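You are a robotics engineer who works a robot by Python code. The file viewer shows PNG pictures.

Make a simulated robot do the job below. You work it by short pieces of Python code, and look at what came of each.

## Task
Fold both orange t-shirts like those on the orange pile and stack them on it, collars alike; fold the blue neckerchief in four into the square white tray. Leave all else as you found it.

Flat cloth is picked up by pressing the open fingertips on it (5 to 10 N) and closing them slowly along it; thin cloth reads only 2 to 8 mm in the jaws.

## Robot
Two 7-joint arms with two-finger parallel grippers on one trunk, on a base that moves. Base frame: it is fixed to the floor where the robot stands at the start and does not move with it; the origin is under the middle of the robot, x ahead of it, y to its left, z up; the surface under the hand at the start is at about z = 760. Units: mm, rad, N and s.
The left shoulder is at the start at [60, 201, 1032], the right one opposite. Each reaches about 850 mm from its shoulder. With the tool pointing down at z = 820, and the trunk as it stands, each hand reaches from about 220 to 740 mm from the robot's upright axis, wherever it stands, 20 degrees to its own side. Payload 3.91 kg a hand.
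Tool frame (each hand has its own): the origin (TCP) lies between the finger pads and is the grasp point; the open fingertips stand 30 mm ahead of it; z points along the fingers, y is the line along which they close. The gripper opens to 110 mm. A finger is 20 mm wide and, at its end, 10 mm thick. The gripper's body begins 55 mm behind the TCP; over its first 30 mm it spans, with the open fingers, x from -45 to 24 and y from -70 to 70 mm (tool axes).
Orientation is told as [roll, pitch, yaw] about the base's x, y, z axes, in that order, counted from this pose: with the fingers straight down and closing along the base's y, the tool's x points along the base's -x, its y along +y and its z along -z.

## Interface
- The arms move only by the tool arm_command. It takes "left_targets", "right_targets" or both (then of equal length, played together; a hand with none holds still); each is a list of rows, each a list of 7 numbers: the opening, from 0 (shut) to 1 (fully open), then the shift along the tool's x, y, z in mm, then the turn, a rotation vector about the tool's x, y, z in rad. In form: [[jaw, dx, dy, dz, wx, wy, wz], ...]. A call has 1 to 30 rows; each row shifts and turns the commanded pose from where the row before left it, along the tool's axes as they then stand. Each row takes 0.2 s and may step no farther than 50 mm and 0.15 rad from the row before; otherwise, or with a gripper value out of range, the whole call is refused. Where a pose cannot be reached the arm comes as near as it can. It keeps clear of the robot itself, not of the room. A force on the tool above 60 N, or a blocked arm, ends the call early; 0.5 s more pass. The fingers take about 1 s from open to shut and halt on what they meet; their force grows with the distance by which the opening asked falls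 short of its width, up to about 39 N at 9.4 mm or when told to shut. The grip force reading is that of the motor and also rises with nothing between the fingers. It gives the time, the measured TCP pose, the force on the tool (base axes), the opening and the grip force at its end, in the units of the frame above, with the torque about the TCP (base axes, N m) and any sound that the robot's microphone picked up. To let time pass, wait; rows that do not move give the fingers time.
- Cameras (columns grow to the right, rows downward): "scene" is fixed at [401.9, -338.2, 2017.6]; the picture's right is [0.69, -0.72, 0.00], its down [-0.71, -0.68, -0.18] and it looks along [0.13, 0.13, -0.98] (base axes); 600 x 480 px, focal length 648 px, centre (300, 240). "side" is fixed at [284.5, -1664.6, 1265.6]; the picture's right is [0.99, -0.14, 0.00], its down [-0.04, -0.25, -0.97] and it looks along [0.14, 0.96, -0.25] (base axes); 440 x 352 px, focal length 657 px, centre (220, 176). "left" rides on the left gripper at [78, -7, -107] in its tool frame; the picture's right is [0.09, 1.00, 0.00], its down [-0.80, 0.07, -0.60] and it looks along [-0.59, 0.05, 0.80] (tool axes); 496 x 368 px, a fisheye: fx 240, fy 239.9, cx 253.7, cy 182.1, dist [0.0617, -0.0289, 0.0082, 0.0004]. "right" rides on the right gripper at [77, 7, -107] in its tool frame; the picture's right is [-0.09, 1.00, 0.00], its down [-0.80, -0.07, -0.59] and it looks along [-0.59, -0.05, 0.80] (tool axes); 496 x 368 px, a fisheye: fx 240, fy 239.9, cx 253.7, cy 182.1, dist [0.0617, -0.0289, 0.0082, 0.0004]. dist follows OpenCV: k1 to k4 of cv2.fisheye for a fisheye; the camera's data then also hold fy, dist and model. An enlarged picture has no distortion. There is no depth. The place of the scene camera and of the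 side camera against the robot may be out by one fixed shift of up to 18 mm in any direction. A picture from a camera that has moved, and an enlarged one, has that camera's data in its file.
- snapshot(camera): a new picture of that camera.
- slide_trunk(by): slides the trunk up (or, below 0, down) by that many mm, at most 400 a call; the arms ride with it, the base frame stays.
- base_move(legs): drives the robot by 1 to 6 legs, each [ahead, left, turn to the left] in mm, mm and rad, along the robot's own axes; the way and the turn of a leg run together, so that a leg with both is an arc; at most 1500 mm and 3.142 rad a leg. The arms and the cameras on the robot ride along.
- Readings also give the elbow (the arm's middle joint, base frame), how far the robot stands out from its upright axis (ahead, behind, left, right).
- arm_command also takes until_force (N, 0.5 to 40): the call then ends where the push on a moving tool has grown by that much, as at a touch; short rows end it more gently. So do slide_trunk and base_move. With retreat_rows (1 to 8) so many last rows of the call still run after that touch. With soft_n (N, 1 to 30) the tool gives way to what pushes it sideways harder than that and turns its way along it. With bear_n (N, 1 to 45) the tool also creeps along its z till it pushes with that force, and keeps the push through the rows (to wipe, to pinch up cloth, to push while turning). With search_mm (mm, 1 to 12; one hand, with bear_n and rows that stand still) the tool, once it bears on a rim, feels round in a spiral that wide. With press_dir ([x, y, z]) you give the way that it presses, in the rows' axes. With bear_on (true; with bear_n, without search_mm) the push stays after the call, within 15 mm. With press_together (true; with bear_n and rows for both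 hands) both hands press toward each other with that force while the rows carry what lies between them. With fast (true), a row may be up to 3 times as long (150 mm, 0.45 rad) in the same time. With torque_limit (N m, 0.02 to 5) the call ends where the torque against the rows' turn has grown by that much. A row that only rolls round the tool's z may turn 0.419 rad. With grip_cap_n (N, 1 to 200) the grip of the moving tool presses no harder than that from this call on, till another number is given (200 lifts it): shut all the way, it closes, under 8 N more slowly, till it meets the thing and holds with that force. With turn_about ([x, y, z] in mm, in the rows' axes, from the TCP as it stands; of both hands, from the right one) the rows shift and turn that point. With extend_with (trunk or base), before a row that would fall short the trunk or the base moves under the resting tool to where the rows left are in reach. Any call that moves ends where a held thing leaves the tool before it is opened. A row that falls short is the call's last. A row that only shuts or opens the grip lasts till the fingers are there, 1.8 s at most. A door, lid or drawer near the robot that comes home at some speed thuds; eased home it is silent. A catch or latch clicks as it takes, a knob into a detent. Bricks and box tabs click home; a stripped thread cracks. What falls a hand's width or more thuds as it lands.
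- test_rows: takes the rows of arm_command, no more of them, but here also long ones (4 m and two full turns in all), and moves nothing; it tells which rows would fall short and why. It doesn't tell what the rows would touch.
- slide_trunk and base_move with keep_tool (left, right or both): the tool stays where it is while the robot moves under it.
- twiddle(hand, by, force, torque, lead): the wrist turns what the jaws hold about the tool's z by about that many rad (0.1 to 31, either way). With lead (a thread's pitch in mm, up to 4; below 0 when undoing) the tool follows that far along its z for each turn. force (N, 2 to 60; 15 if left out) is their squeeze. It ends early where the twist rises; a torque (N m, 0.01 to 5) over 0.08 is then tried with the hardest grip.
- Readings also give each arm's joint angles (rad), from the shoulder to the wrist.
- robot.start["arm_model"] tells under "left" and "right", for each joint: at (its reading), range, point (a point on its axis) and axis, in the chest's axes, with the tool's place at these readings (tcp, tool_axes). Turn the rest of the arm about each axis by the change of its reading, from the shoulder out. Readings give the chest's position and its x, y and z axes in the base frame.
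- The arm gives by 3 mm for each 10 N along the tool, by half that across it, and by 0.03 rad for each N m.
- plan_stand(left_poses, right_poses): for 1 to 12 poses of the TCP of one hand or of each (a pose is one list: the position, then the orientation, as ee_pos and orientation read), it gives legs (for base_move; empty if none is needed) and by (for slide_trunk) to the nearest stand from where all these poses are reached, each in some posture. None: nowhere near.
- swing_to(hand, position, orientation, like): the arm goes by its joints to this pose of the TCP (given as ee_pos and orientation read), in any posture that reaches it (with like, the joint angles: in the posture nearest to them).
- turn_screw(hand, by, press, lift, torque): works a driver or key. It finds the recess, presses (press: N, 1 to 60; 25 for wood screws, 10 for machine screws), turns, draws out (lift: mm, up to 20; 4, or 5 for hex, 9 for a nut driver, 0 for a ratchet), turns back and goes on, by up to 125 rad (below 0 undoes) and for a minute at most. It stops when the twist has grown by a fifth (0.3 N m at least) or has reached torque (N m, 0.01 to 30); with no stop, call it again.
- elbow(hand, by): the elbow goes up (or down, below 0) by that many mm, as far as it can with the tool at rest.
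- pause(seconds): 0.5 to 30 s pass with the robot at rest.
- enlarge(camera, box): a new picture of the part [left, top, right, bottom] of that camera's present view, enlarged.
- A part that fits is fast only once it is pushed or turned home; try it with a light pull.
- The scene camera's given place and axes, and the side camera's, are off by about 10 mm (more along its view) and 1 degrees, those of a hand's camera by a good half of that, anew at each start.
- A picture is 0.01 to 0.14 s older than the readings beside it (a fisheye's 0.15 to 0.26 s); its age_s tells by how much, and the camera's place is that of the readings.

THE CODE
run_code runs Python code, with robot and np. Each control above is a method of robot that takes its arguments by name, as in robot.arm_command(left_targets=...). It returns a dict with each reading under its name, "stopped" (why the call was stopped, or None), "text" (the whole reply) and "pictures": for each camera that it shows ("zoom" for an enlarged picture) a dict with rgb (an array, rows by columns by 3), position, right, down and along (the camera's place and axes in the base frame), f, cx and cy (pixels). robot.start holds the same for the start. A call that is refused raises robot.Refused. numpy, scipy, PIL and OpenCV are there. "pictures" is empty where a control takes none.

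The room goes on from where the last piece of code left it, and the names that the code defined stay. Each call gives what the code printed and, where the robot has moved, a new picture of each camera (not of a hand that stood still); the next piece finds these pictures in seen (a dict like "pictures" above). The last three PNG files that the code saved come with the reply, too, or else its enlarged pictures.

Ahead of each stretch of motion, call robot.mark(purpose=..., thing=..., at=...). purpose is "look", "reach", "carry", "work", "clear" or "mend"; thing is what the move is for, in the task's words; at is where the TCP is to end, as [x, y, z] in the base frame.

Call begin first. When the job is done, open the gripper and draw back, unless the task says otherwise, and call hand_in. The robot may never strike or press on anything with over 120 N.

Request:
begin()

```text
The code runs in /workdir/runs/start0.
time: 0.0
left_ee_pos: [445.5, -0.7, 1008.6]
left_orientation: [0.0, 0.002, -0.002]
left_wrist_force: [0.0, 0.0, 0.0]
left_torque: [0.0, 0.0, 0.0]
left_finger_gap: 110.2
left_grip_force: 0.0
left_joint angles: [-0.644, 0.628, -0.093, 1.527, -0.258, 1.192, 0.682]
left_elbow: [219.0, 183.0, 1330.0]
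right_ee_pos: [383.4, -440.0, 985.2]
right_orientation: [0.0, 0.0, 0.0]
right_wrist_force: [0.0, 0.0, 0.0]
right_torque: [0.0, 0.0, 0.0]
right_finger_gap: 110.2
right_grip_force: 0.0
right_joint angles: [0.456, 0.201, -0.033, 1.696, -0.34, 1.1, -0.353]
right_elbow: [121.0, -343.0, 1333.0]
trunk travel left (down, up): [-476.0, 114.0]
robot x, y, heading: [-2.0, -0.6, 0.002]
stands out: [500.0, 290.0, 300.0, 510.0]
chest position: [1.7, -1.0, 1031.9]
chest axes: [[1.0, 0.0, -0.0016], [0.0, 1.0, 0.001], [0.0016, -0.001, 1.0]]
at 0 s; pictures: scene, right, left, side
```

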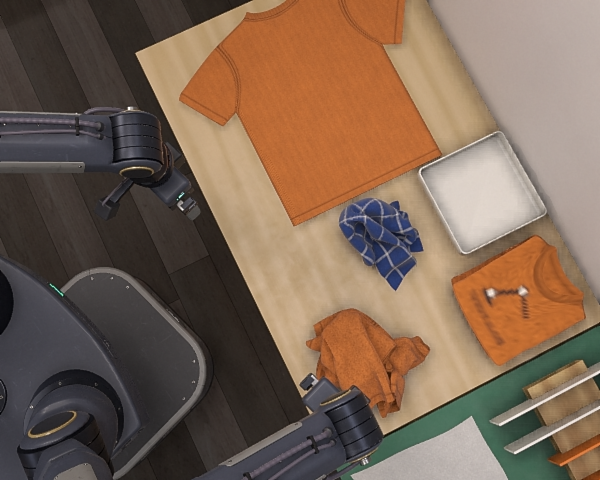

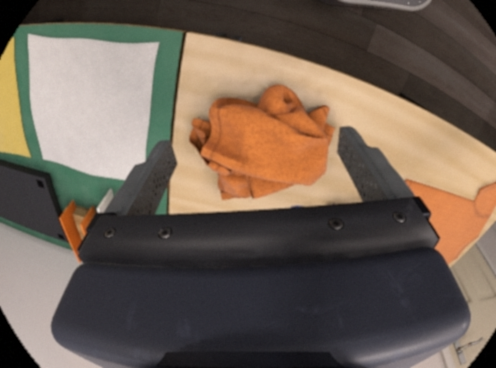

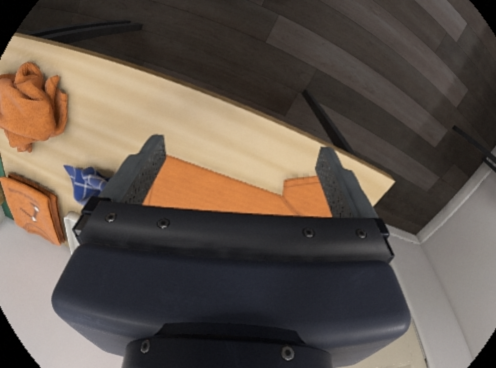

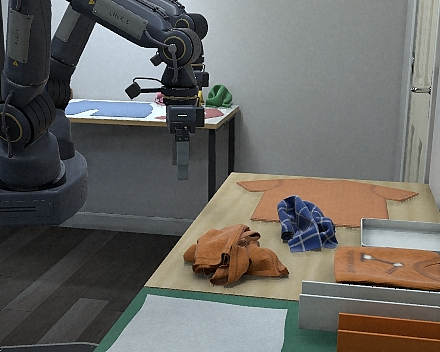

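```python
import cv2, json
from PIL import Image
print(robot.start.keys())
for k,v in robot.start['pictures'].items():
    print(k,{a:b for a,b in v.items() if a!='rgb'})
print(robot.start['arm_model'])
r=robot.enlarge(camera='scene',box=[430,215,600,385])
z1=r['pictures']['zoom']; print(z1['rgb'].shape,{a:b for a,b in z1.items() if a!='rgb'})
r=robot.enlarge(camera='scene',box=[160,0,460,240])
z2=r['pictures']['zoom']
r=robot.enlarge(camera='scene',box=[280,180,460,430])
z3=r['pictures']['zoom']
```

```text
dict_keys(['stopped', 'text', 'time', 'left_ee_pos', 'left_orientation', 'left_wrist_force', 'left_torque', 'left_finger_gap', 'left_grip_force', 'left_joint angles', 'left_elbow', 'right_ee_pos', 'right_orientation', 'right_wrist_force', 'right_torque', 'right_finger_gap', 'right_grip_force', 'right_joint angles', 'right_elbow', 'trunk travel left (down, up)', 'robot x, y, heading', 'stands out', 'chest position', 'chest axes', 'pictures', 'arm_model'])
scene {'position': array([ 401.9, -338.2, 2017.6]), 'right': array([ 0.6914, -0.7225,  0.    ]), 'down': array([-0.71  , -0.6795, -0.1848]), 'along': array([ 0.1335,  0.1278, -0.9828]), 'f': 647.5, 'cx': 300.0, 'cy': 240.0, 'age_s': 0.031}
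right {'position': array([ 306.1, -432.7, 1091.3]), 'right': array([0.0881, 0.9961, 0.0011]), 'down': array([ 0.8007, -0.0714,  0.5948]), 'along': array([ 0.5926, -0.0515, -0.8039]), 'f': 240.0, 'cx': 253.7, 'cy': 182.1, 'fy': 239.9, 'dist': array([ 0.0617, -0.0289,  0.0082,  0.0004]), 'model': 'fisheye', 'age_s': 0.229}
left {'position': array([ 367.5,   -6.7, 1115.3]), 'right': array([-0.0866,  0.9962,  0.001 ]), 'down': array([0.8011, 0.069 , 0.5945]), 'along': array([ 0.5923,  0.0522, -0.8041]), 'f': 240.0, 'cx': 253.7, 'cy': 182.1, 'fy': 239.9, 'dist': array([ 0.0617, -0.0289,  0.0082,  0.0004]), 'model': 'fisheye', 'age_s': 0.194}
side {'position': array([  284.5, -1664.6,  1265.6]), 'right': array([ 0.99 , -0.141,  0.   ]), 'down': array([-0.0358, -0.2514, -0.9672]), 'along': array([ 0.1364,  0.9575, -0.254 ]), 'f': 656.8, 'cx': 220.0, 'cy': 176.0, 'age_s': 0.029}
{'left': {'at': [-0.64333, 0.62779, -0.09303, 1.52664, -0.25866, 1.19136, 0.68225], 'range': [[-2.25147, 2.25147], [-1.46608, 2.05949], [-2.56563, 2.56563], [0.03491, 2.6529], [-2.86234, 2.86234], [-2.00713, 2.00713], [-3.00197, 3.00197]], 'point': [[58.5, 147.1, -151.0], [58.3, 202.4, 0.1], [105.8, 197.1, 89.5], [216.6, 184.7, 298.2], [288.6, 126.1, 261.5], [441.7, 1.5, 183.4], [441.8, 1.5, 113.4]], 'axis': [[-0.0015, 0.3439, 0.939], [0.6004, 0.7513, -0.2741], [-0.4685, 0.0526, -0.8819], [0.5375, 0.8092, -0.2373], [-0.7212, 0.587, 0.3679], [0.6314, 0.7754, 0.0006], [-0.0024, 0.0012, 1.0]], 'slides': [False, False, False, False, False, False, False], 'tcp': [442.1, 1.3, -21.6], 'tool_axes': [[-1.0, 0.0011, -0.0024], [0.0011, 1.0, -0.0012], [0.0024, -0.0012, -1.0]]}, 'right': {'at': [0.45501, 0.20106, -0.03246, 1.69611, -0.33947, 1.09886, -0.35325], 'range': [[-2.25147, 2.25147], [-1.46608, 2.05949], [-2.56563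, 2.56563], [0.03491, 2.6529], [-2.86234, 2.86234], [-2.00713, 2.00713], [-3.00197, 3.00197]], 'point': [[58.5, -145.3, -150.7], [58.3, -200.4, 0.5], [76.3, -242.7, 90.9], [118.4, -341.5, 301.7], [202.0, -372.3, 256.6], [379.6, -437.8, 160.7], [379.8, -437.8, 90.7]], 'axis': [[0.0015, 0.342, -0.9397], [0.4389, 0.8441, 0.3079], [0.178, -0.4175, 0.8911], [0.4673, 0.8328, 0.2969], [0.837, -0.3085, -0.452], [0.3458, 0.9383, -0.0002], [0.0028, -0.0012, -1.0]], 'slides': [False, False, False, False, False, False, False], 'tcp': [380.2, -438.0, -44.3], 'tool_axes': [[-1.0, -0.0002, -0.0028], [-0.0002, 1.0, -0.0012], [0.0028, -0.0012, -1.0]]}}
(480, 600, 3) {'position': array([ 401.9, -338.2, 2017.6]), 'right': array([ 0.6914, -0.7225,  0.    ]), 'down': array([-0.71  , -0.6795, -0.1848]), 'along': array([ 0.1335,  0.1278, -0.9828]), 'f': 1828.2, 'cx': -247.1, 'cy': 70.6, 'age_s': 0.031}
at 0 s; pictures: 002_zoom.png, 003_zoom.png, 004_zoom.png
```

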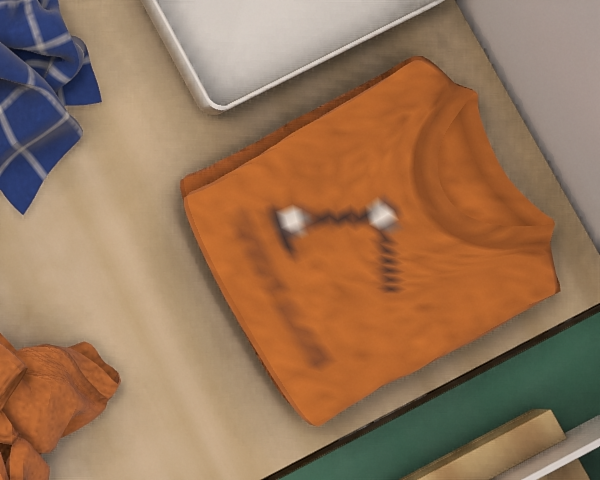

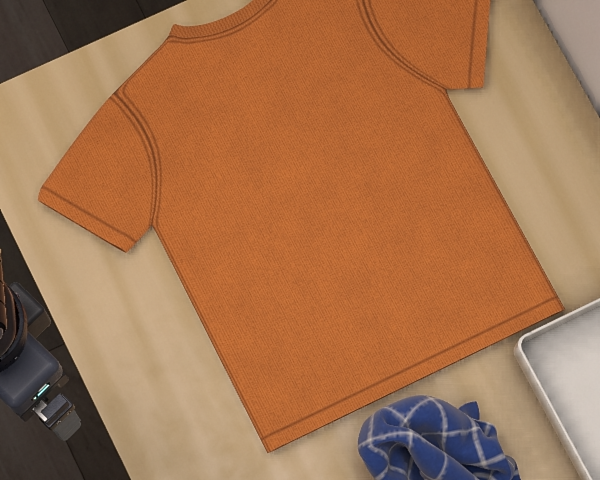

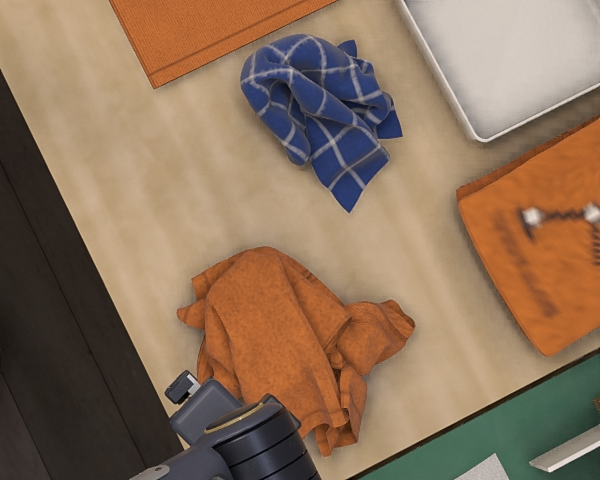

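```python
from scipy.spatial.transform import Rotation as Rot
def cam_R(c): return np.stack([c['right'],c['down'],c['along']],0)
def proj(c,P):
    P=np.asarray(P,float); q=(P-c['position'])@cam_R(c).T
    if c.get('model')=='fisheye':
        r=np.hypot(q[...,0],q[...,1]); th=np.arctan2(r,q[...,2]); k=c['dist']
        td=th*(1+k[0]*th**2+k[1]*th**4+k[2]*th**6+k[3]*th**8); s=td/np.maximum(r,1e-9)
        return np.stack([c['f']*q[...,0]*s+c['cx'],c.get('fy',c['f'])*q[...,1]*s+c['cy']],-1)
    return np.stack([c['f']*q[...,0]/q[...,2]+c['cx'],c['f']*q[...,1]/q[...,2]+c['cy']],-1)
def ray(c,u,v):
    x=(u-c['cx'])/c['f']; y=(v-c['cy'])/c.get('fy',c['f'])
    if c.get('model')=='fisheye':
        td=np.hypot(x,y); k=c['dist']; th=td
        for _ in range(20): th=td/(1+k[0]*th**2+k[1]*th**4+k[2]*th**6+k[3]*th**8)
        s=np.sin(th)/max(td,1e-9); d=np.array([x*s,y*s,np.cos(th)])
    else: d=np.array([x,y,1.])
    d=d@cam_R(c); return d/np.linalg.norm(d)
def unproj(c,u,v,z=760):
    d=ray(c,u,v); return c['position']+d*(z-c['position'][2])/d[2]
def tri(obs):
    A=np.zeros((3,3));b=np.zeros(3)
    for c,u,v in obs:
        d=ray(c,u,v);M=np.eye(3)-np.outer(d,d);A+=M;b+=M@c['position']
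    p=np.linalg.solve(A,b)
    return p,[np.linalg.norm(np.cross(p-c['position'],ray(c,u,v))) for c,u,v in obs]
def ortho(c,xr,yr,z=760,s=1.0,grid=100,name=None):
    # picture: up = +x, left = +y
    xs=np.arange(xr[1],xr[0],-1/s); ys=np.arange(yr[1],yr[0],-1/s)
    X,Y=np.meshgrid(xs,ys,indexing='ij'); P=np.stack([X,Y,np.full_like(X,z)],-1)
    uv=proj(c,P).astype(np.float32)
    im=cv2.remap(np.ascontiguousarray(c['rgb']),uv[...,0],uv[...,1],cv2.INTER_CUBIC)
    if grid:
        ov=im.copy()
        for x in range(int(np.ceil(xr[0]/grid)*grid),int(xr[1]),grid):
            r=int((xr[1]-x)*s); cv2.line(ov,(0,r),(im.shape[1],r),(0,255,255),1)
        for y in range(int(np.ceil(yr[0]/grid)*grid),int(yr[1]),grid):
            r=int((yr[1]-y)*s); cv2.line(ov,(r,0),(r,im.shape[0]),(0,255,255),1)
        im=cv2.addWeighted(im,0.75,ov,0.25,0)
        for x in range(int(np.ceil(xr[0]/grid)*grid),int(xr[1]),grid):
            cv2.putText(im,str(x),(2,int((xr[1]-x)*s)-2),0,0.4,(255,255,0),1)
        for y in range(int(np.ceil(yr[0]/grid)*grid),int(yr[1]),grid):
            cv2.putText(im,str(y),(int((yr[1]-y)*s)+2,12),0,0.4,(255,255,0),1)
    if name: Image.fromarray(im).save(name)
    return im
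S0=robot.start['pictures']
ortho(S0['scene'],(100,1300),(-1000,600),s=0.7,name='o1.png')
r=robot.enlarge(camera='side',box=[170,150,440,330]); z4=r['pictures']['zoom']
Image.fromarray(z4['rgb']).save('s1.png')
r=robot.enlarge(camera='side',box=[320,200,440,300]); z5=r['pictures']['zoom']
Image.fromarray(z5['rgb']).save('s2.png')
sc=S0['scene']
for n,p in dict(tblNL=(136,53),tblNR=(330,440),wall=(432,8),wall2=(598,315),hemL=(294,226),hemR=(442,155),pitL=(237,112),pitR=(384,44),slL1=(180,97),slL2=(224,125),slR=(402,44),colL=(247,12)).items():
    print(n,unproj(sc,*p).round())
```

```text
tblNL [623. 348. 760.]
tblNR [ 337. -478.  760.]
wall [1127.  -31.  760.]
wall2 [ 865. -693.  760.]
hemL [ 585. -147.  760.]
hemR [ 898. -261.  760.]
pitL [676. 104. 760.]
pitR [996. -13. 760.]
slL1 [618. 212. 760.]
slL2 [638. 103. 760.]
slR [1022.  -40.  760.]
colL [850. 246. 760.]
at 0 s; pictures: o1.png, s1.png, s2.png
```

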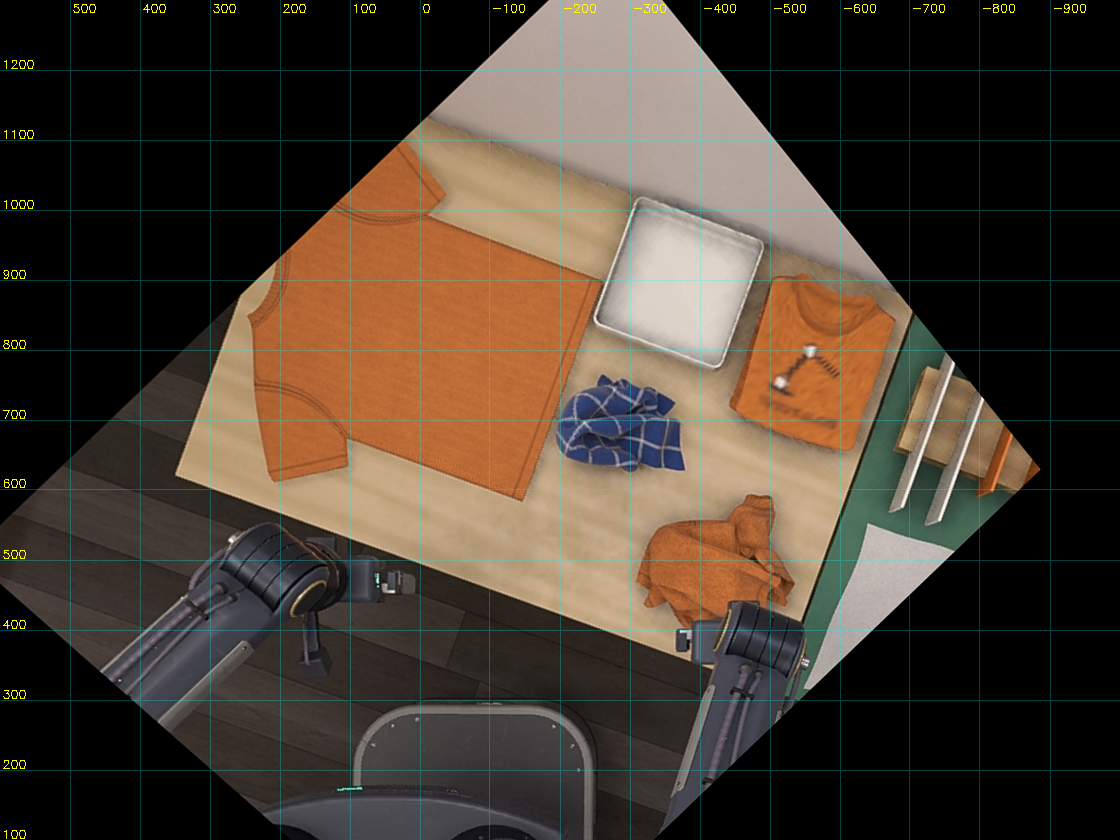

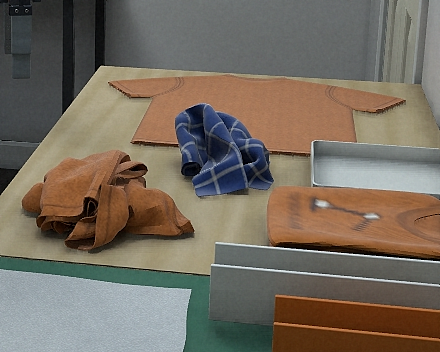

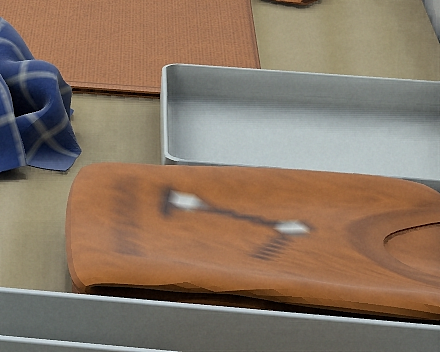

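```python
TH=-0.3335
EU=np.array([np.cos(TH),np.sin(TH),0]);EV=np.array([-np.sin(TH),np.cos(TH),0]);EZ=np.array([0,0,1.])
RT=np.stack([EU,EV,EZ],1)
def T2B(p): return np.asarray(p,float)@RT.T
def B2T(p): return np.asarray(p,float)@RT
def up(c,u,v,z=760): return B2T(unproj(c,u,v,z))
def orthoT(c,ur,vr,z=760,s=1.0,grid=50,name=None):
    xs=np.arange(ur[1],ur[0],-1/s); ys=np.arange(vr[1],vr[0],-1/s)
    X,Y=np.meshgrid(xs,ys,indexing='ij'); P=T2B(np.stack([X,Y,np.full_like(X,z)],-1))
    uv=proj(c,P).astype(np.float32)
    im=cv2.remap(np.ascontiguousarray(c['rgb']),uv[...,0],uv[...,1],cv2.INTER_CUBIC)
    if grid:
        ov=im.copy()
        for x in range(int(np.ceil(ur[0]/grid)*grid),int(ur[1]),grid):
            r=int((ur[1]-x)*s); cv2.line(ov,(0,r),(im.shape[1],r),(0,255,255),1)
        for y in range(int(np.ceil(vr[0]/grid)*grid),int(vr[1]),grid):
            r=int((vr[1]-y)*s); cv2.line(ov,(r,0),(r,im.shape[0]),(0,255,255),1)
        im=cv2.addWeighted(im,0.8,ov,0.2,0)
        for x in range(int(np.ceil(ur[0]/grid)*grid),int(ur[1]),grid):
            cv2.putText(im,str(x),(2,int((ur[1]-x)*s)-2),0,0.4,(255,255,0),1)
        for y in range(int(np.ceil(vr[0]/grid)*grid),int(vr[1]),grid):
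            cv2.putText(im,str(y),(int((vr[1]-y)*s)+2,12),0,0.4,(255,255,0),1)
    if name: Image.fromarray(im).save(name)
    return im
orthoT(sc,(400,1120),(-450,600),s=1.1,name='o1.png')
def big(c,k=2,name=None):
    im=cv2.resize(c['rgb'],None,fx=k,fy=k,interpolation=cv2.INTER_CUBIC)
    if name: Image.fromarray(im).save(name)
    return im
im=big(S0['left'],2.2); im=np.clip(255*(im/255.)**0.6,0,255).astype(np.uint8); Image.fromarray(im).save('l.png')
orthoT(S0['left'],(200,1120),(-450,700),s=0.9,name='o2.png')
print('leg L',up(S0['left'],305,93,0),'leg R',up(S0['left'],140,23,0))
sd=S0['side']
for px in [(88,175),(88,195),(60,226),(10,226)]:
    d=ray(sd,*px); t=(0-sd['position'][1])/d[1]; print(px,(sd['position']+t*d).round())
for px in [(213,365),(100,267),(160,292),(190,410)]:
    print('base',px,unproj(sc,*px,z=250).round(),unproj(sc,*px,z=300).round())
for px in [(60,290),(100,345),(140,425)]:
    print('trunk',px,unproj(sc,*px,z=850).round())
```

```text
leg L [525.08471106 459.03878556   0.        ] leg R [ 502.38341845 -371.98496348    0.        ]
(88, 175) [179.   0. 839.]
(88, 195) [176.   0. 786.]
(60, 226) [101.   0. 705.]
(10, 226) [-25.   0. 711.]
base (213, 365) [ 234. -176.  250.] [ 239. -180.  300.]
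base (100, 267) [206. 238. 250.] [212. 221. 300.]
base (160, 292) [273.  68. 250.] [276.  57. 300.]
base (190, 410) [ 110. -215.  250.] [ 118. -218.  300.]
trunk (60, 290) [194.  64. 850.]
trunk (100, 345) [177. -61. 850.]
trunk (140, 425) [ 131. -212.  850.]
at 0 s; pictures: o1.png, l.png, o2.png
```

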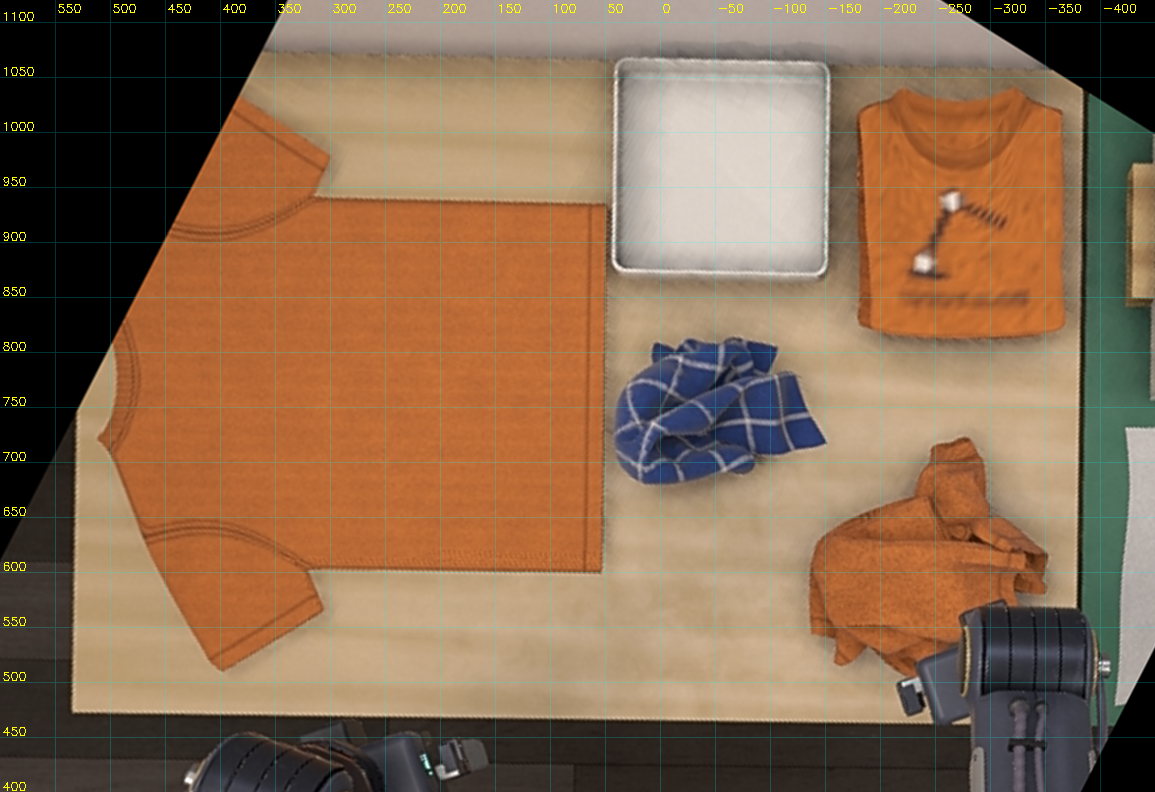

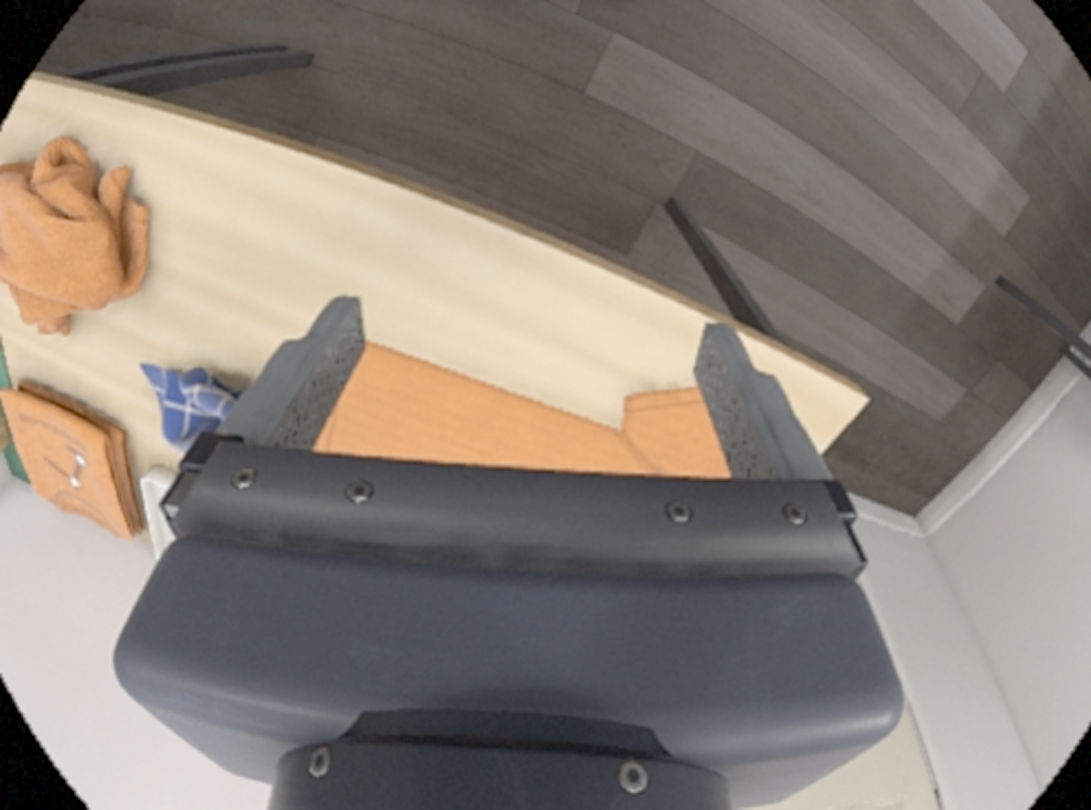

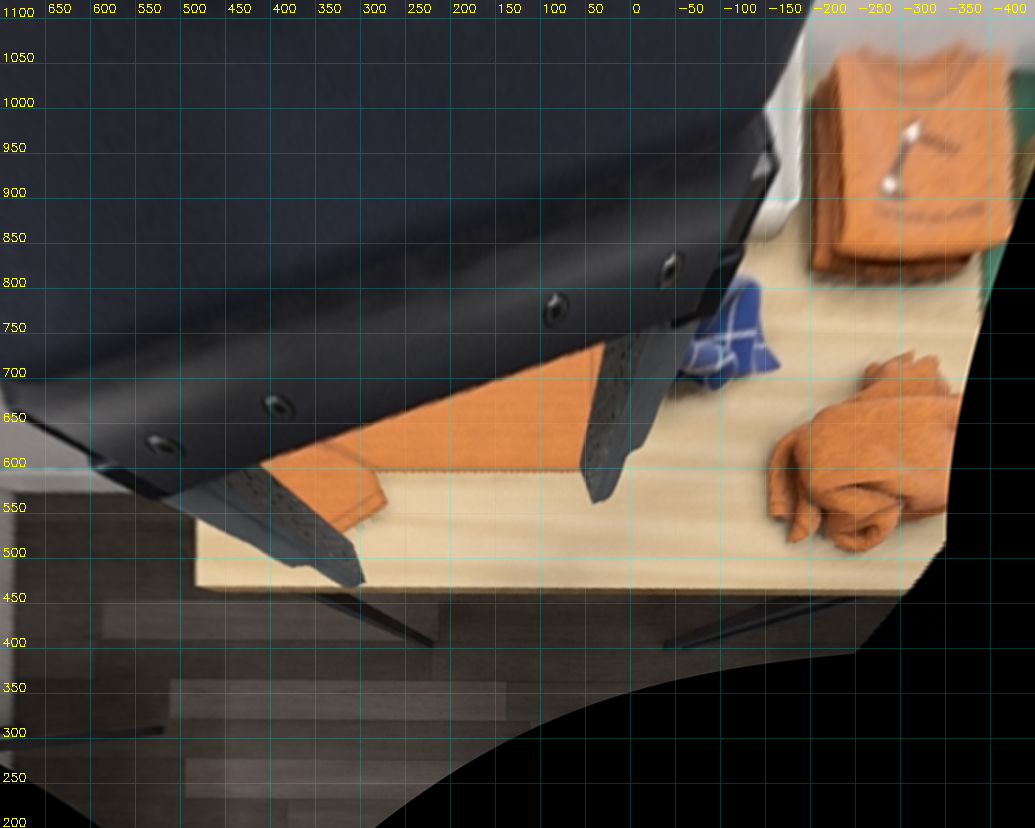

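```python
def zoom(cam,box,name=None,k=1):
    r=robot.enlarge(camera=cam,box=[int(b) for b in box]); z=r['pictures']['zoom']
    if name: big(z,k,name)
    return z
zl1=zoom('left',[250,120,410,240],'a.png',2)
zr1=zoom('right',[360,140,496,250],'b.png',2)
zs1=zoom('scene',[120,30,270,150],'c.png',1.5)
for z in (zl1,zr1,zs1): print(z['rgb'].shape,{a:b for a,b in z.items() if a!='rgb'})
```

```text
(496, 496, 3) {'position': array([ 367.5,   -6.7, 1115.3]), 'right': array([-0.0866,  0.9962,  0.001 ]), 'down': array([0.8011, 0.069 , 0.5945]), 'along': array([ 0.5923,  0.0522, -0.8041]), 'f': 640.4, 'cx': 9.8, 'cy': 254.5, 'age_s': 0.194}
(496, 496, 3) {'position': array([ 306.1, -432.7, 1091.3]), 'right': array([0.0881, 0.9961, 0.0011]), 'down': array([ 0.8007, -0.0714,  0.5948]), 'along': array([ 0.5926, -0.0515, -0.8039]), 'f': 471.5, 'cx': -221.4, 'cy': 208.2, 'age_s': 0.229}
(480, 600, 3) {'position': array([ 401.9, -338.2, 2017.6]), 'right': array([ 0.6914, -0.7225,  0.    ]), 'down': array([-0.71  , -0.6795, -0.1848]), 'along': array([ 0.1335,  0.1278, -0.9828]), 'f': 2590.0, 'cx': 720.0, 'cy': 840.0, 'age_s': 0.031}
at 0 s; pictures: a.png, b.png, c.png
```

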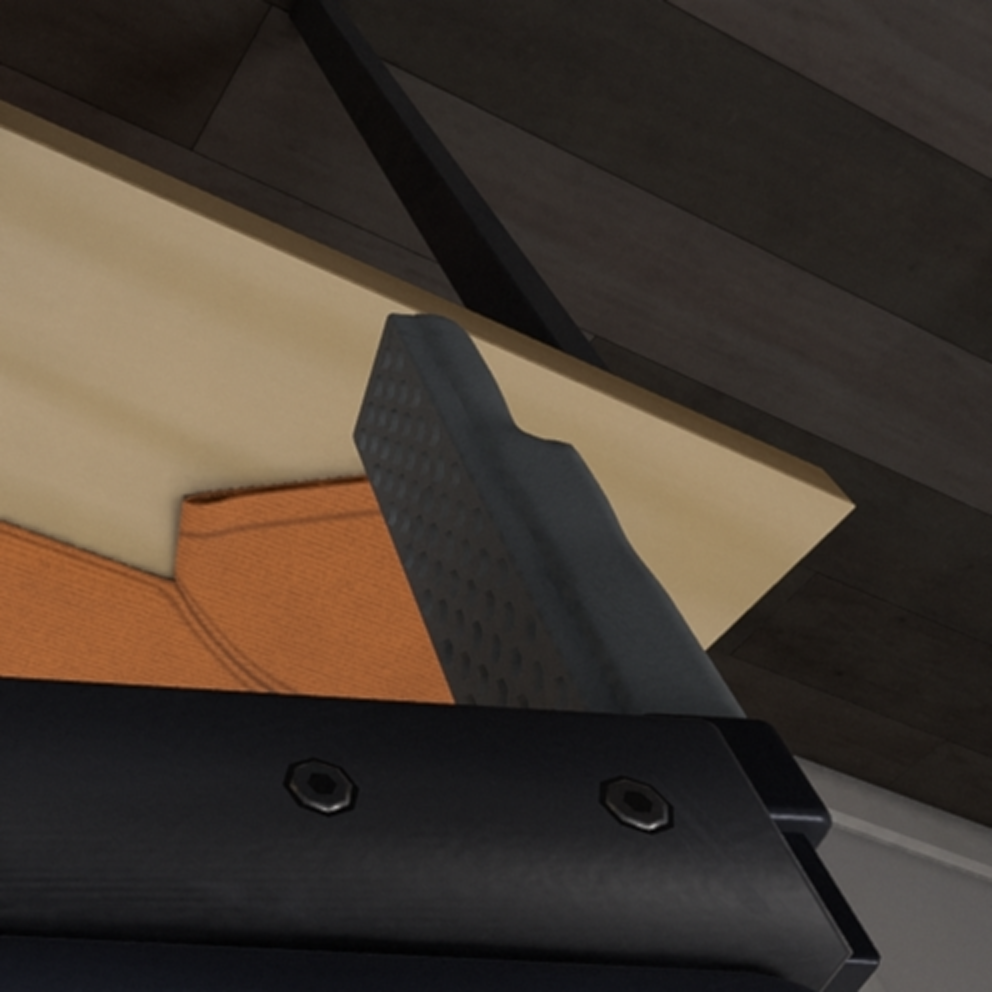

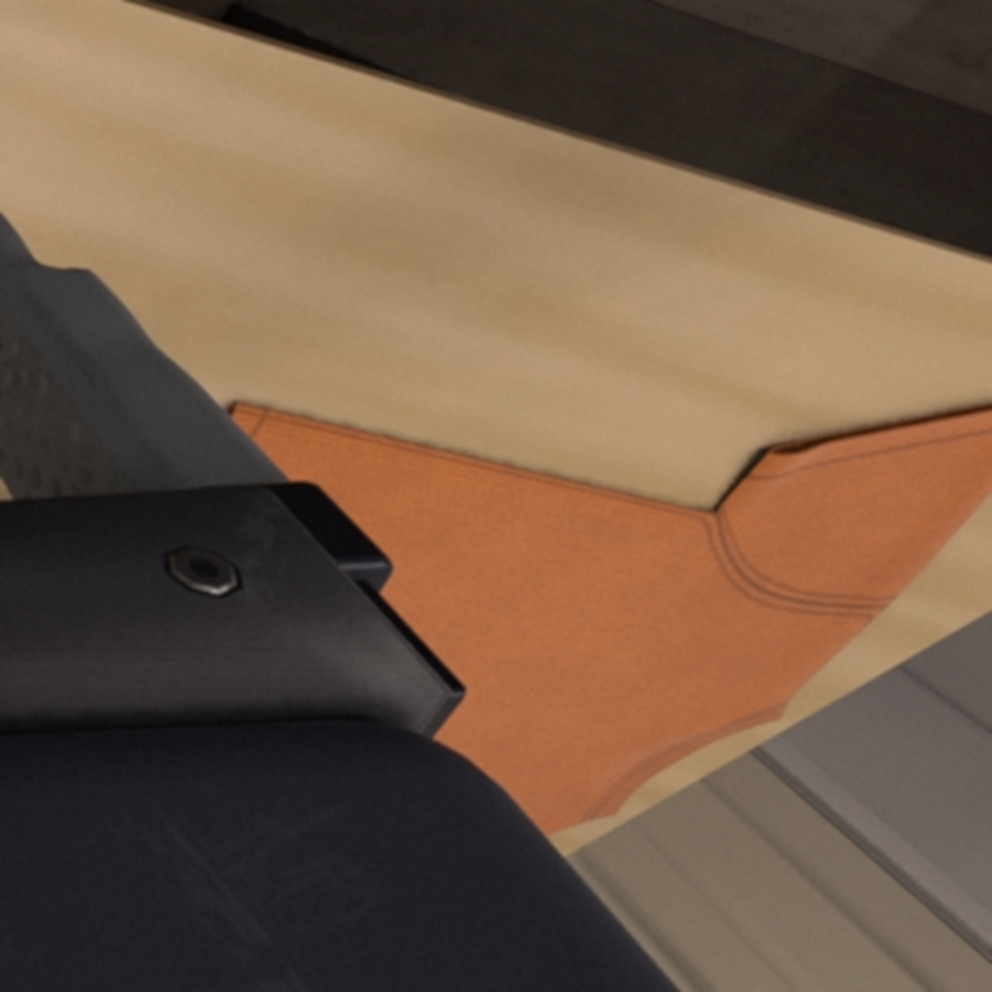

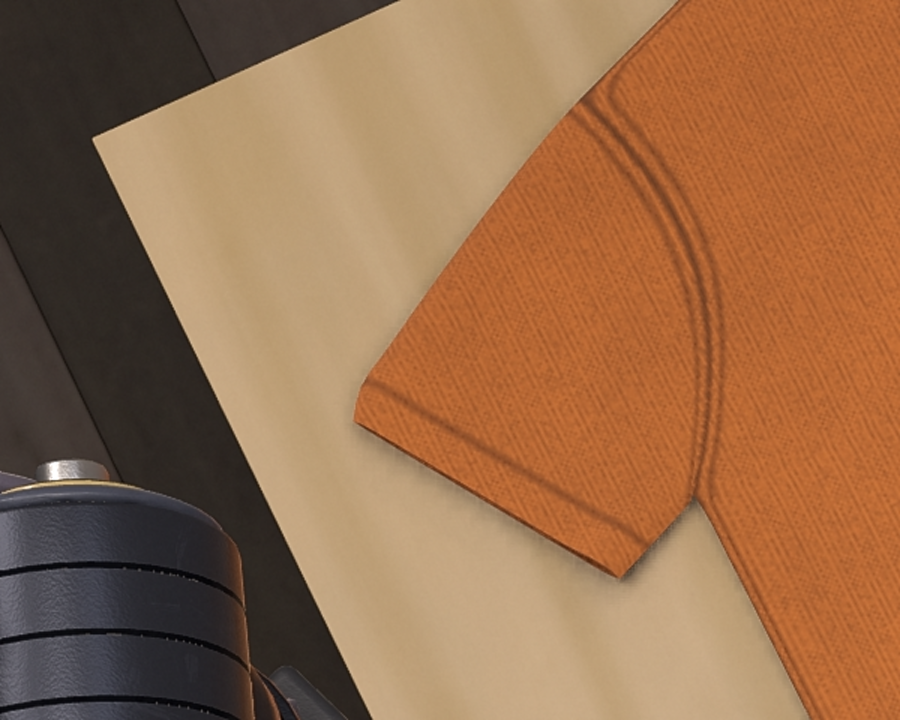

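```python
zs2=zoom('scene',[150,160,230,224],'a.png',1.5)
zd1=zoom('side',[140,100,240,190],'b.png',2)
zs3=zoom('scene',[290,360,370,424],'c.png',1.5)
R0=np.diag([-1.,1,-1])
def ori2R(o): return Rot.from_euler('xyz',o).as_matrix()@R0
for h,z,k in (('left',zs2,1.5),('right',zs3,1.5),('left',zd1,2),('right',zd1,2)):
    p=np.array(robot.start[h+'_ee_pos']);R=ori2R(robot.start[h+'_orientation'])
    print(h,[ (proj(z,p+R@np.array([x,y,30]))*k).round().tolist() for x in(-10,10) for y in (-55,55)])
```

```text
left [[544.0, 641.0], [23.0, 138.0], [446.0, 737.0], [-75.0, 232.0]]
right [[877.0, 850.0], [309.0, 295.0], [781.0, 957.0], [212.0, 399.0]]
left [[493.0, 177.0], [459.0, 121.0], [431.0, 178.0], [400.0, 122.0]]
right [[433.0, 604.0], [392.0, 496.0], [348.0, 607.0], [314.0, 498.0]]
at 0 s; pictures: a.png, b.png, c.png
```

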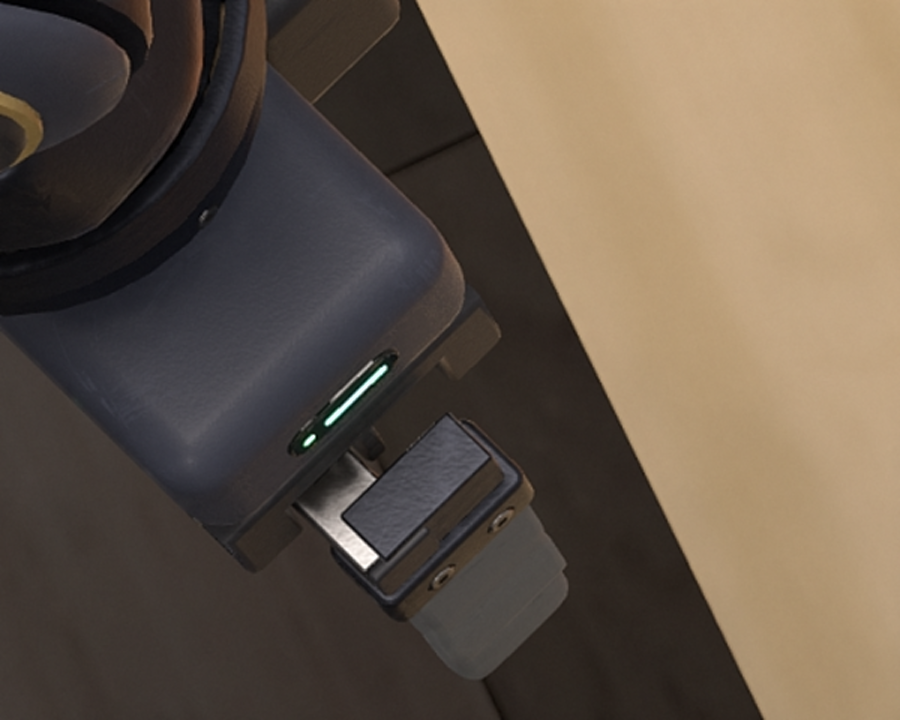

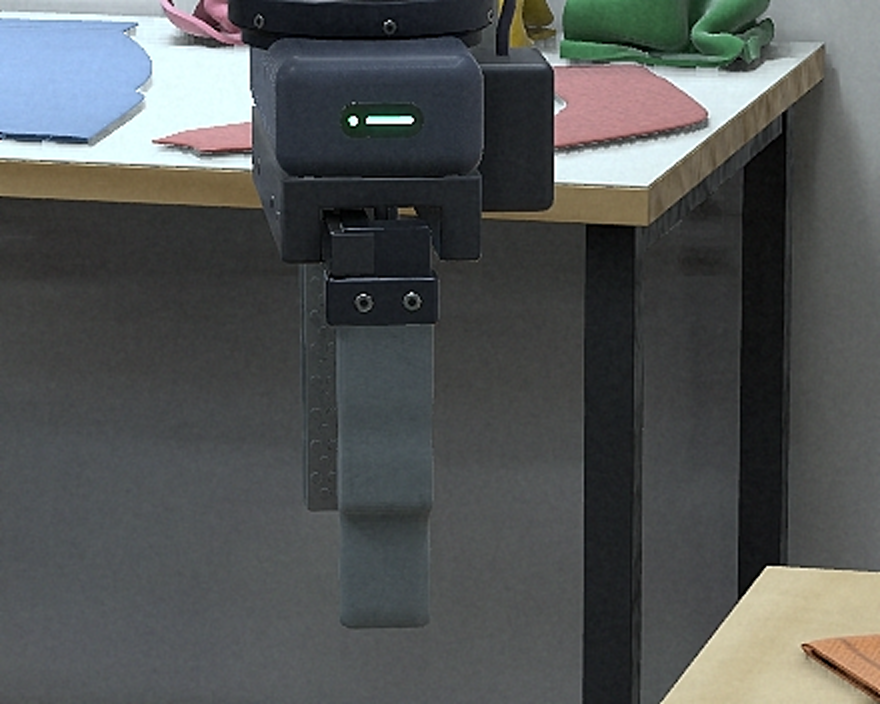

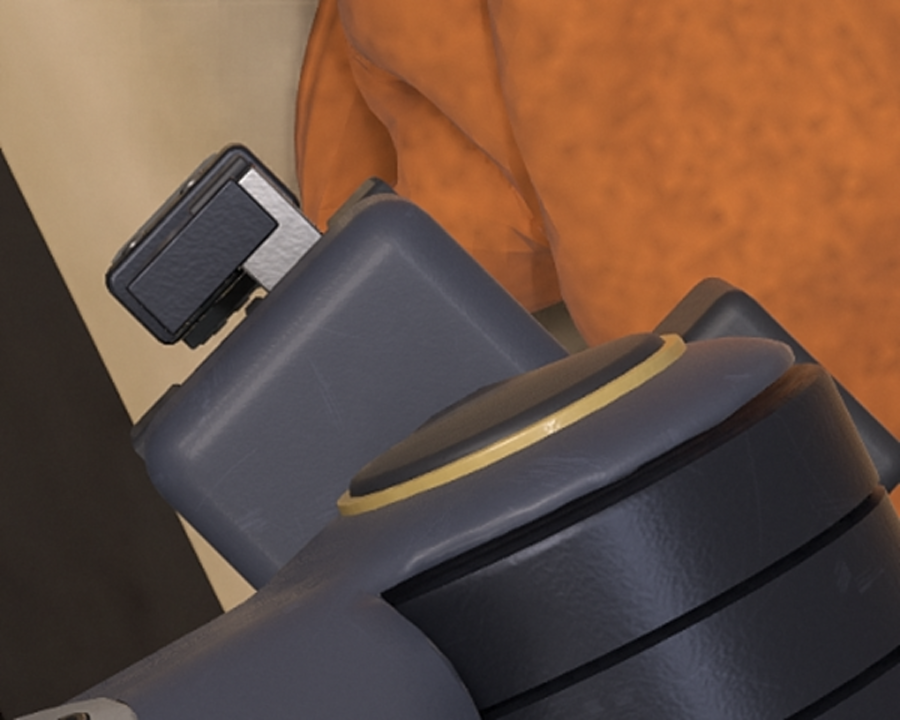

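```python
from scipy.optimize import least_squares
def pose(r,h): return np.array(r[h+'_ee_pos'],float),ori2R(r[h+'_orientation'])
PL0=pose(robot.start,'left');PR0=pose(robot.start,'right')
OBS=[] # (camname, camdict, name, u,v)
def ob(cn,c,name,u,v,k=1): OBS.append((cn,c,name,(u+0.5)/k-0.5,(v+0.5)/k-0.5))
ob('left',zl1,'pit',175,580,2);ob('right',zr1,'pit',717,513,2);ob('scene',zs1,'pit',695,498,1.5)
ob('left',zl1,'cuf',183,500,2);ob('right',zr1,'cuf',768,450,2);ob('scene',zs1,'cuf',620,577,1.5)
ob('left',zl1,'tNL',856,506,2);ob('scene',zs1,'tNL',93,139,1.5);ob('side',zd1,'tNL',767,567,2)
ob('right',zr1,'hemN',235,404,2);ob('scene',z2,'hemN',268,452);ob('side',z4,'hemN',131,142)
ob('scene',zs1,'tip',354,420,1.5);ob('side',zd1,'tip',803,649,2)
for n in ['pit','cuf','tNL','hemN','tip']:
    o=[(c,u,v) for cn,c,nn,u,v in OBS if nn==n]
    p,e=tri(o); print(n,B2T(p).round(1),np.round(e,1),[up(*x).round()[:2].tolist() for x in o])
za=zoom('left',[0,100,130,260],'a.png',2)
zb=zoom('right',[120,10,260,150],'b.png',2)
zc=zoom('scene',[290,330,440,450],'c.png',1.5)
```

```text
pit [598.8 304.3 756.1] [15.9  6.2 15. ] [[595.0, 285.0], [591.0, 298.0], [602.0, 319.0]]
cuf [563.2 288.9 757.9] [16.2  7.2 15.9] [[563.0, 271.0], [555.0, 284.0], [567.0, 305.0]]
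tNL [472.1 526.3 740.7] [17.7 15.4 10.1] [[471.0, 484.0], [474.0, 533.0], [474.0, 460.0]]
hemN [597.4  52.3 747.6] [3.8 5.2 5.1] [[591.0, 34.0], [601.0, 53.0], [597.0, 20.0]]
tip [504.4 403.4 743.8] [6.5 6.5] [[510.0, 397.0], [508.0, 341.0]]
at 0 s; pictures: a.png, b.png, c.png
```

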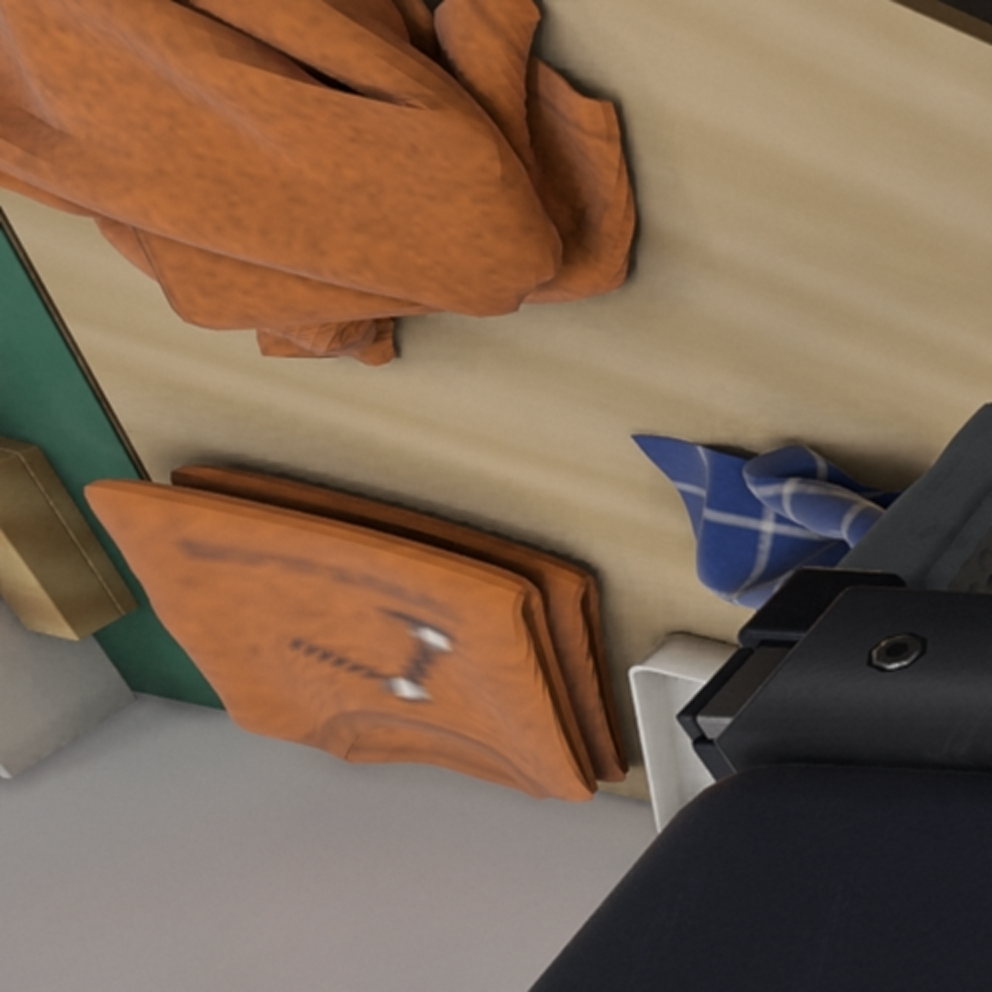

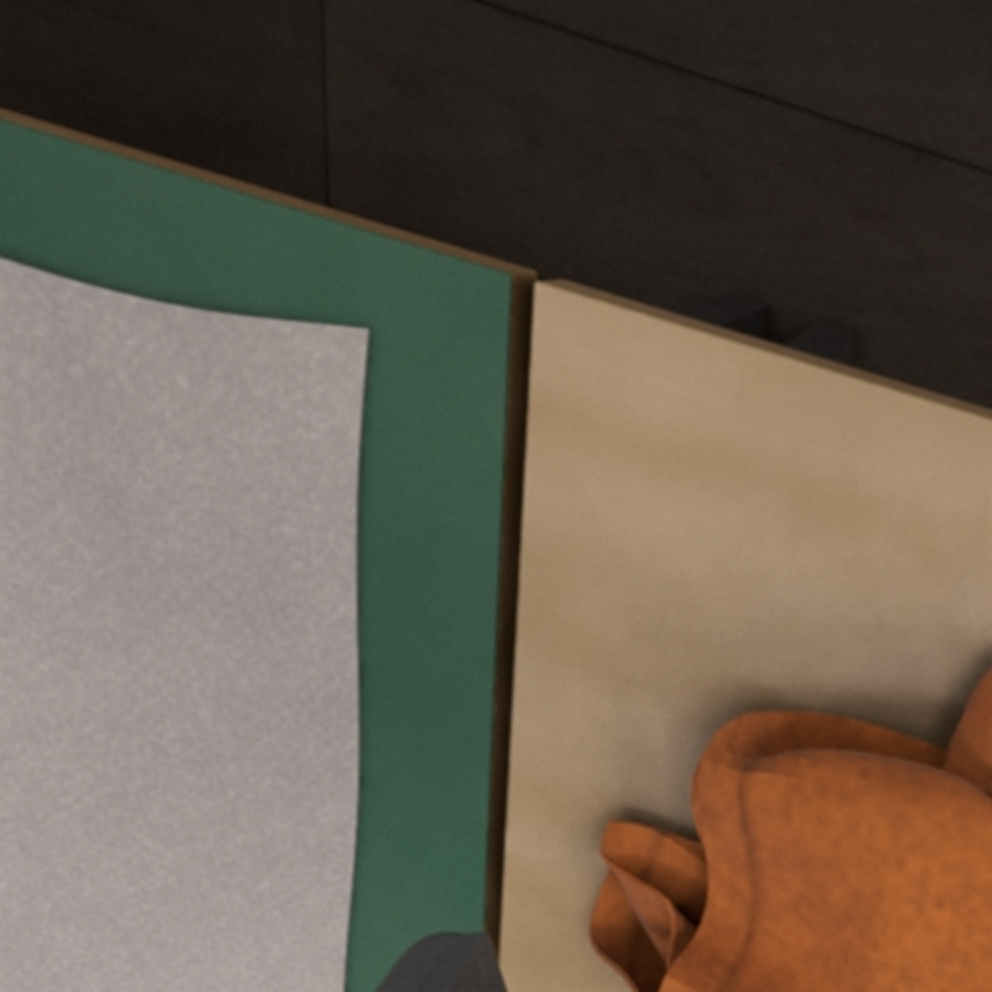

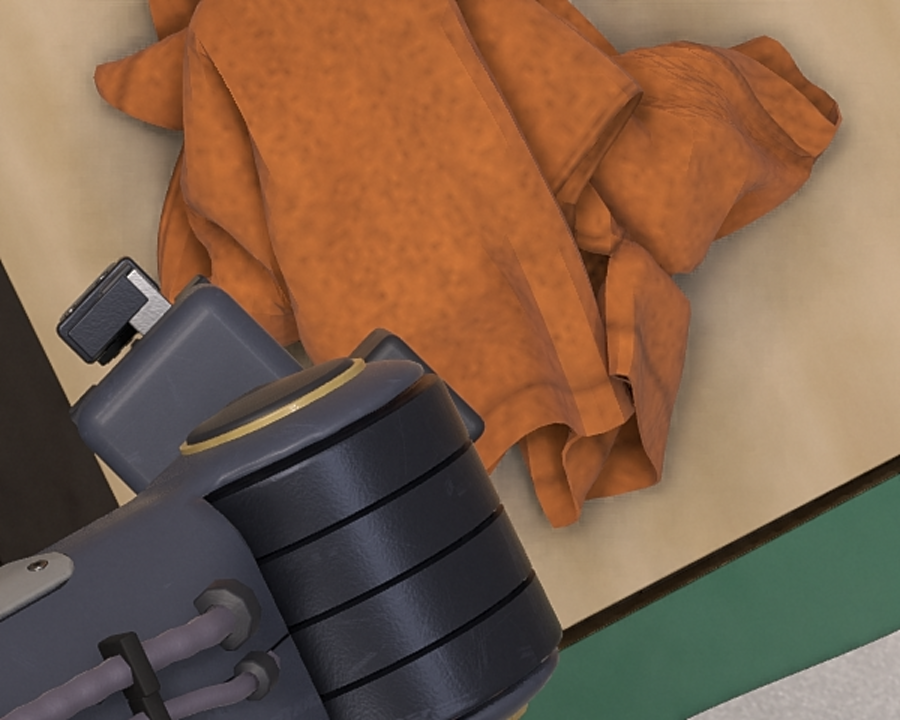

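```python
ims=[];ZF={}
for h,boxes in (('left',[[130,115,190,175],[295,130,355,190]]),('right',[[140,125,200,185],[315,110,375,170]])):
    for b,sy in zip(boxes,(-55,55)):
        z=zoom(h,b); ZF[h,sy]=z; im=z['rgb'].copy()
        p,R=pose(robot.start,h)
        for x in (-10,10):
            q=proj(z,p+R@np.array([x,sy,30])); cv2.circle(im,tuple(int(a) for a in q),3,(255,0,0) if x>0 else (0,255,0),-1); print(h,sy,x,q.round())
        ims.append(im)
Image.fromarray(np.vstack([np.hstack(ims[:2]),np.hstack(ims[2:])])).save('a.png')
```

```text
left -55 -10 [357. 380.]
left -55 10 [329. 189.]
left 55 -10 [264. 353.]
left 55 10 [329. 161.]
right -55 -10 [315. 391.]
right -55 10 [250. 204.]
right 55 -10 [143. 415.]
right 55 10 [169. 223.]
at 0 s; pictures: a.png
```

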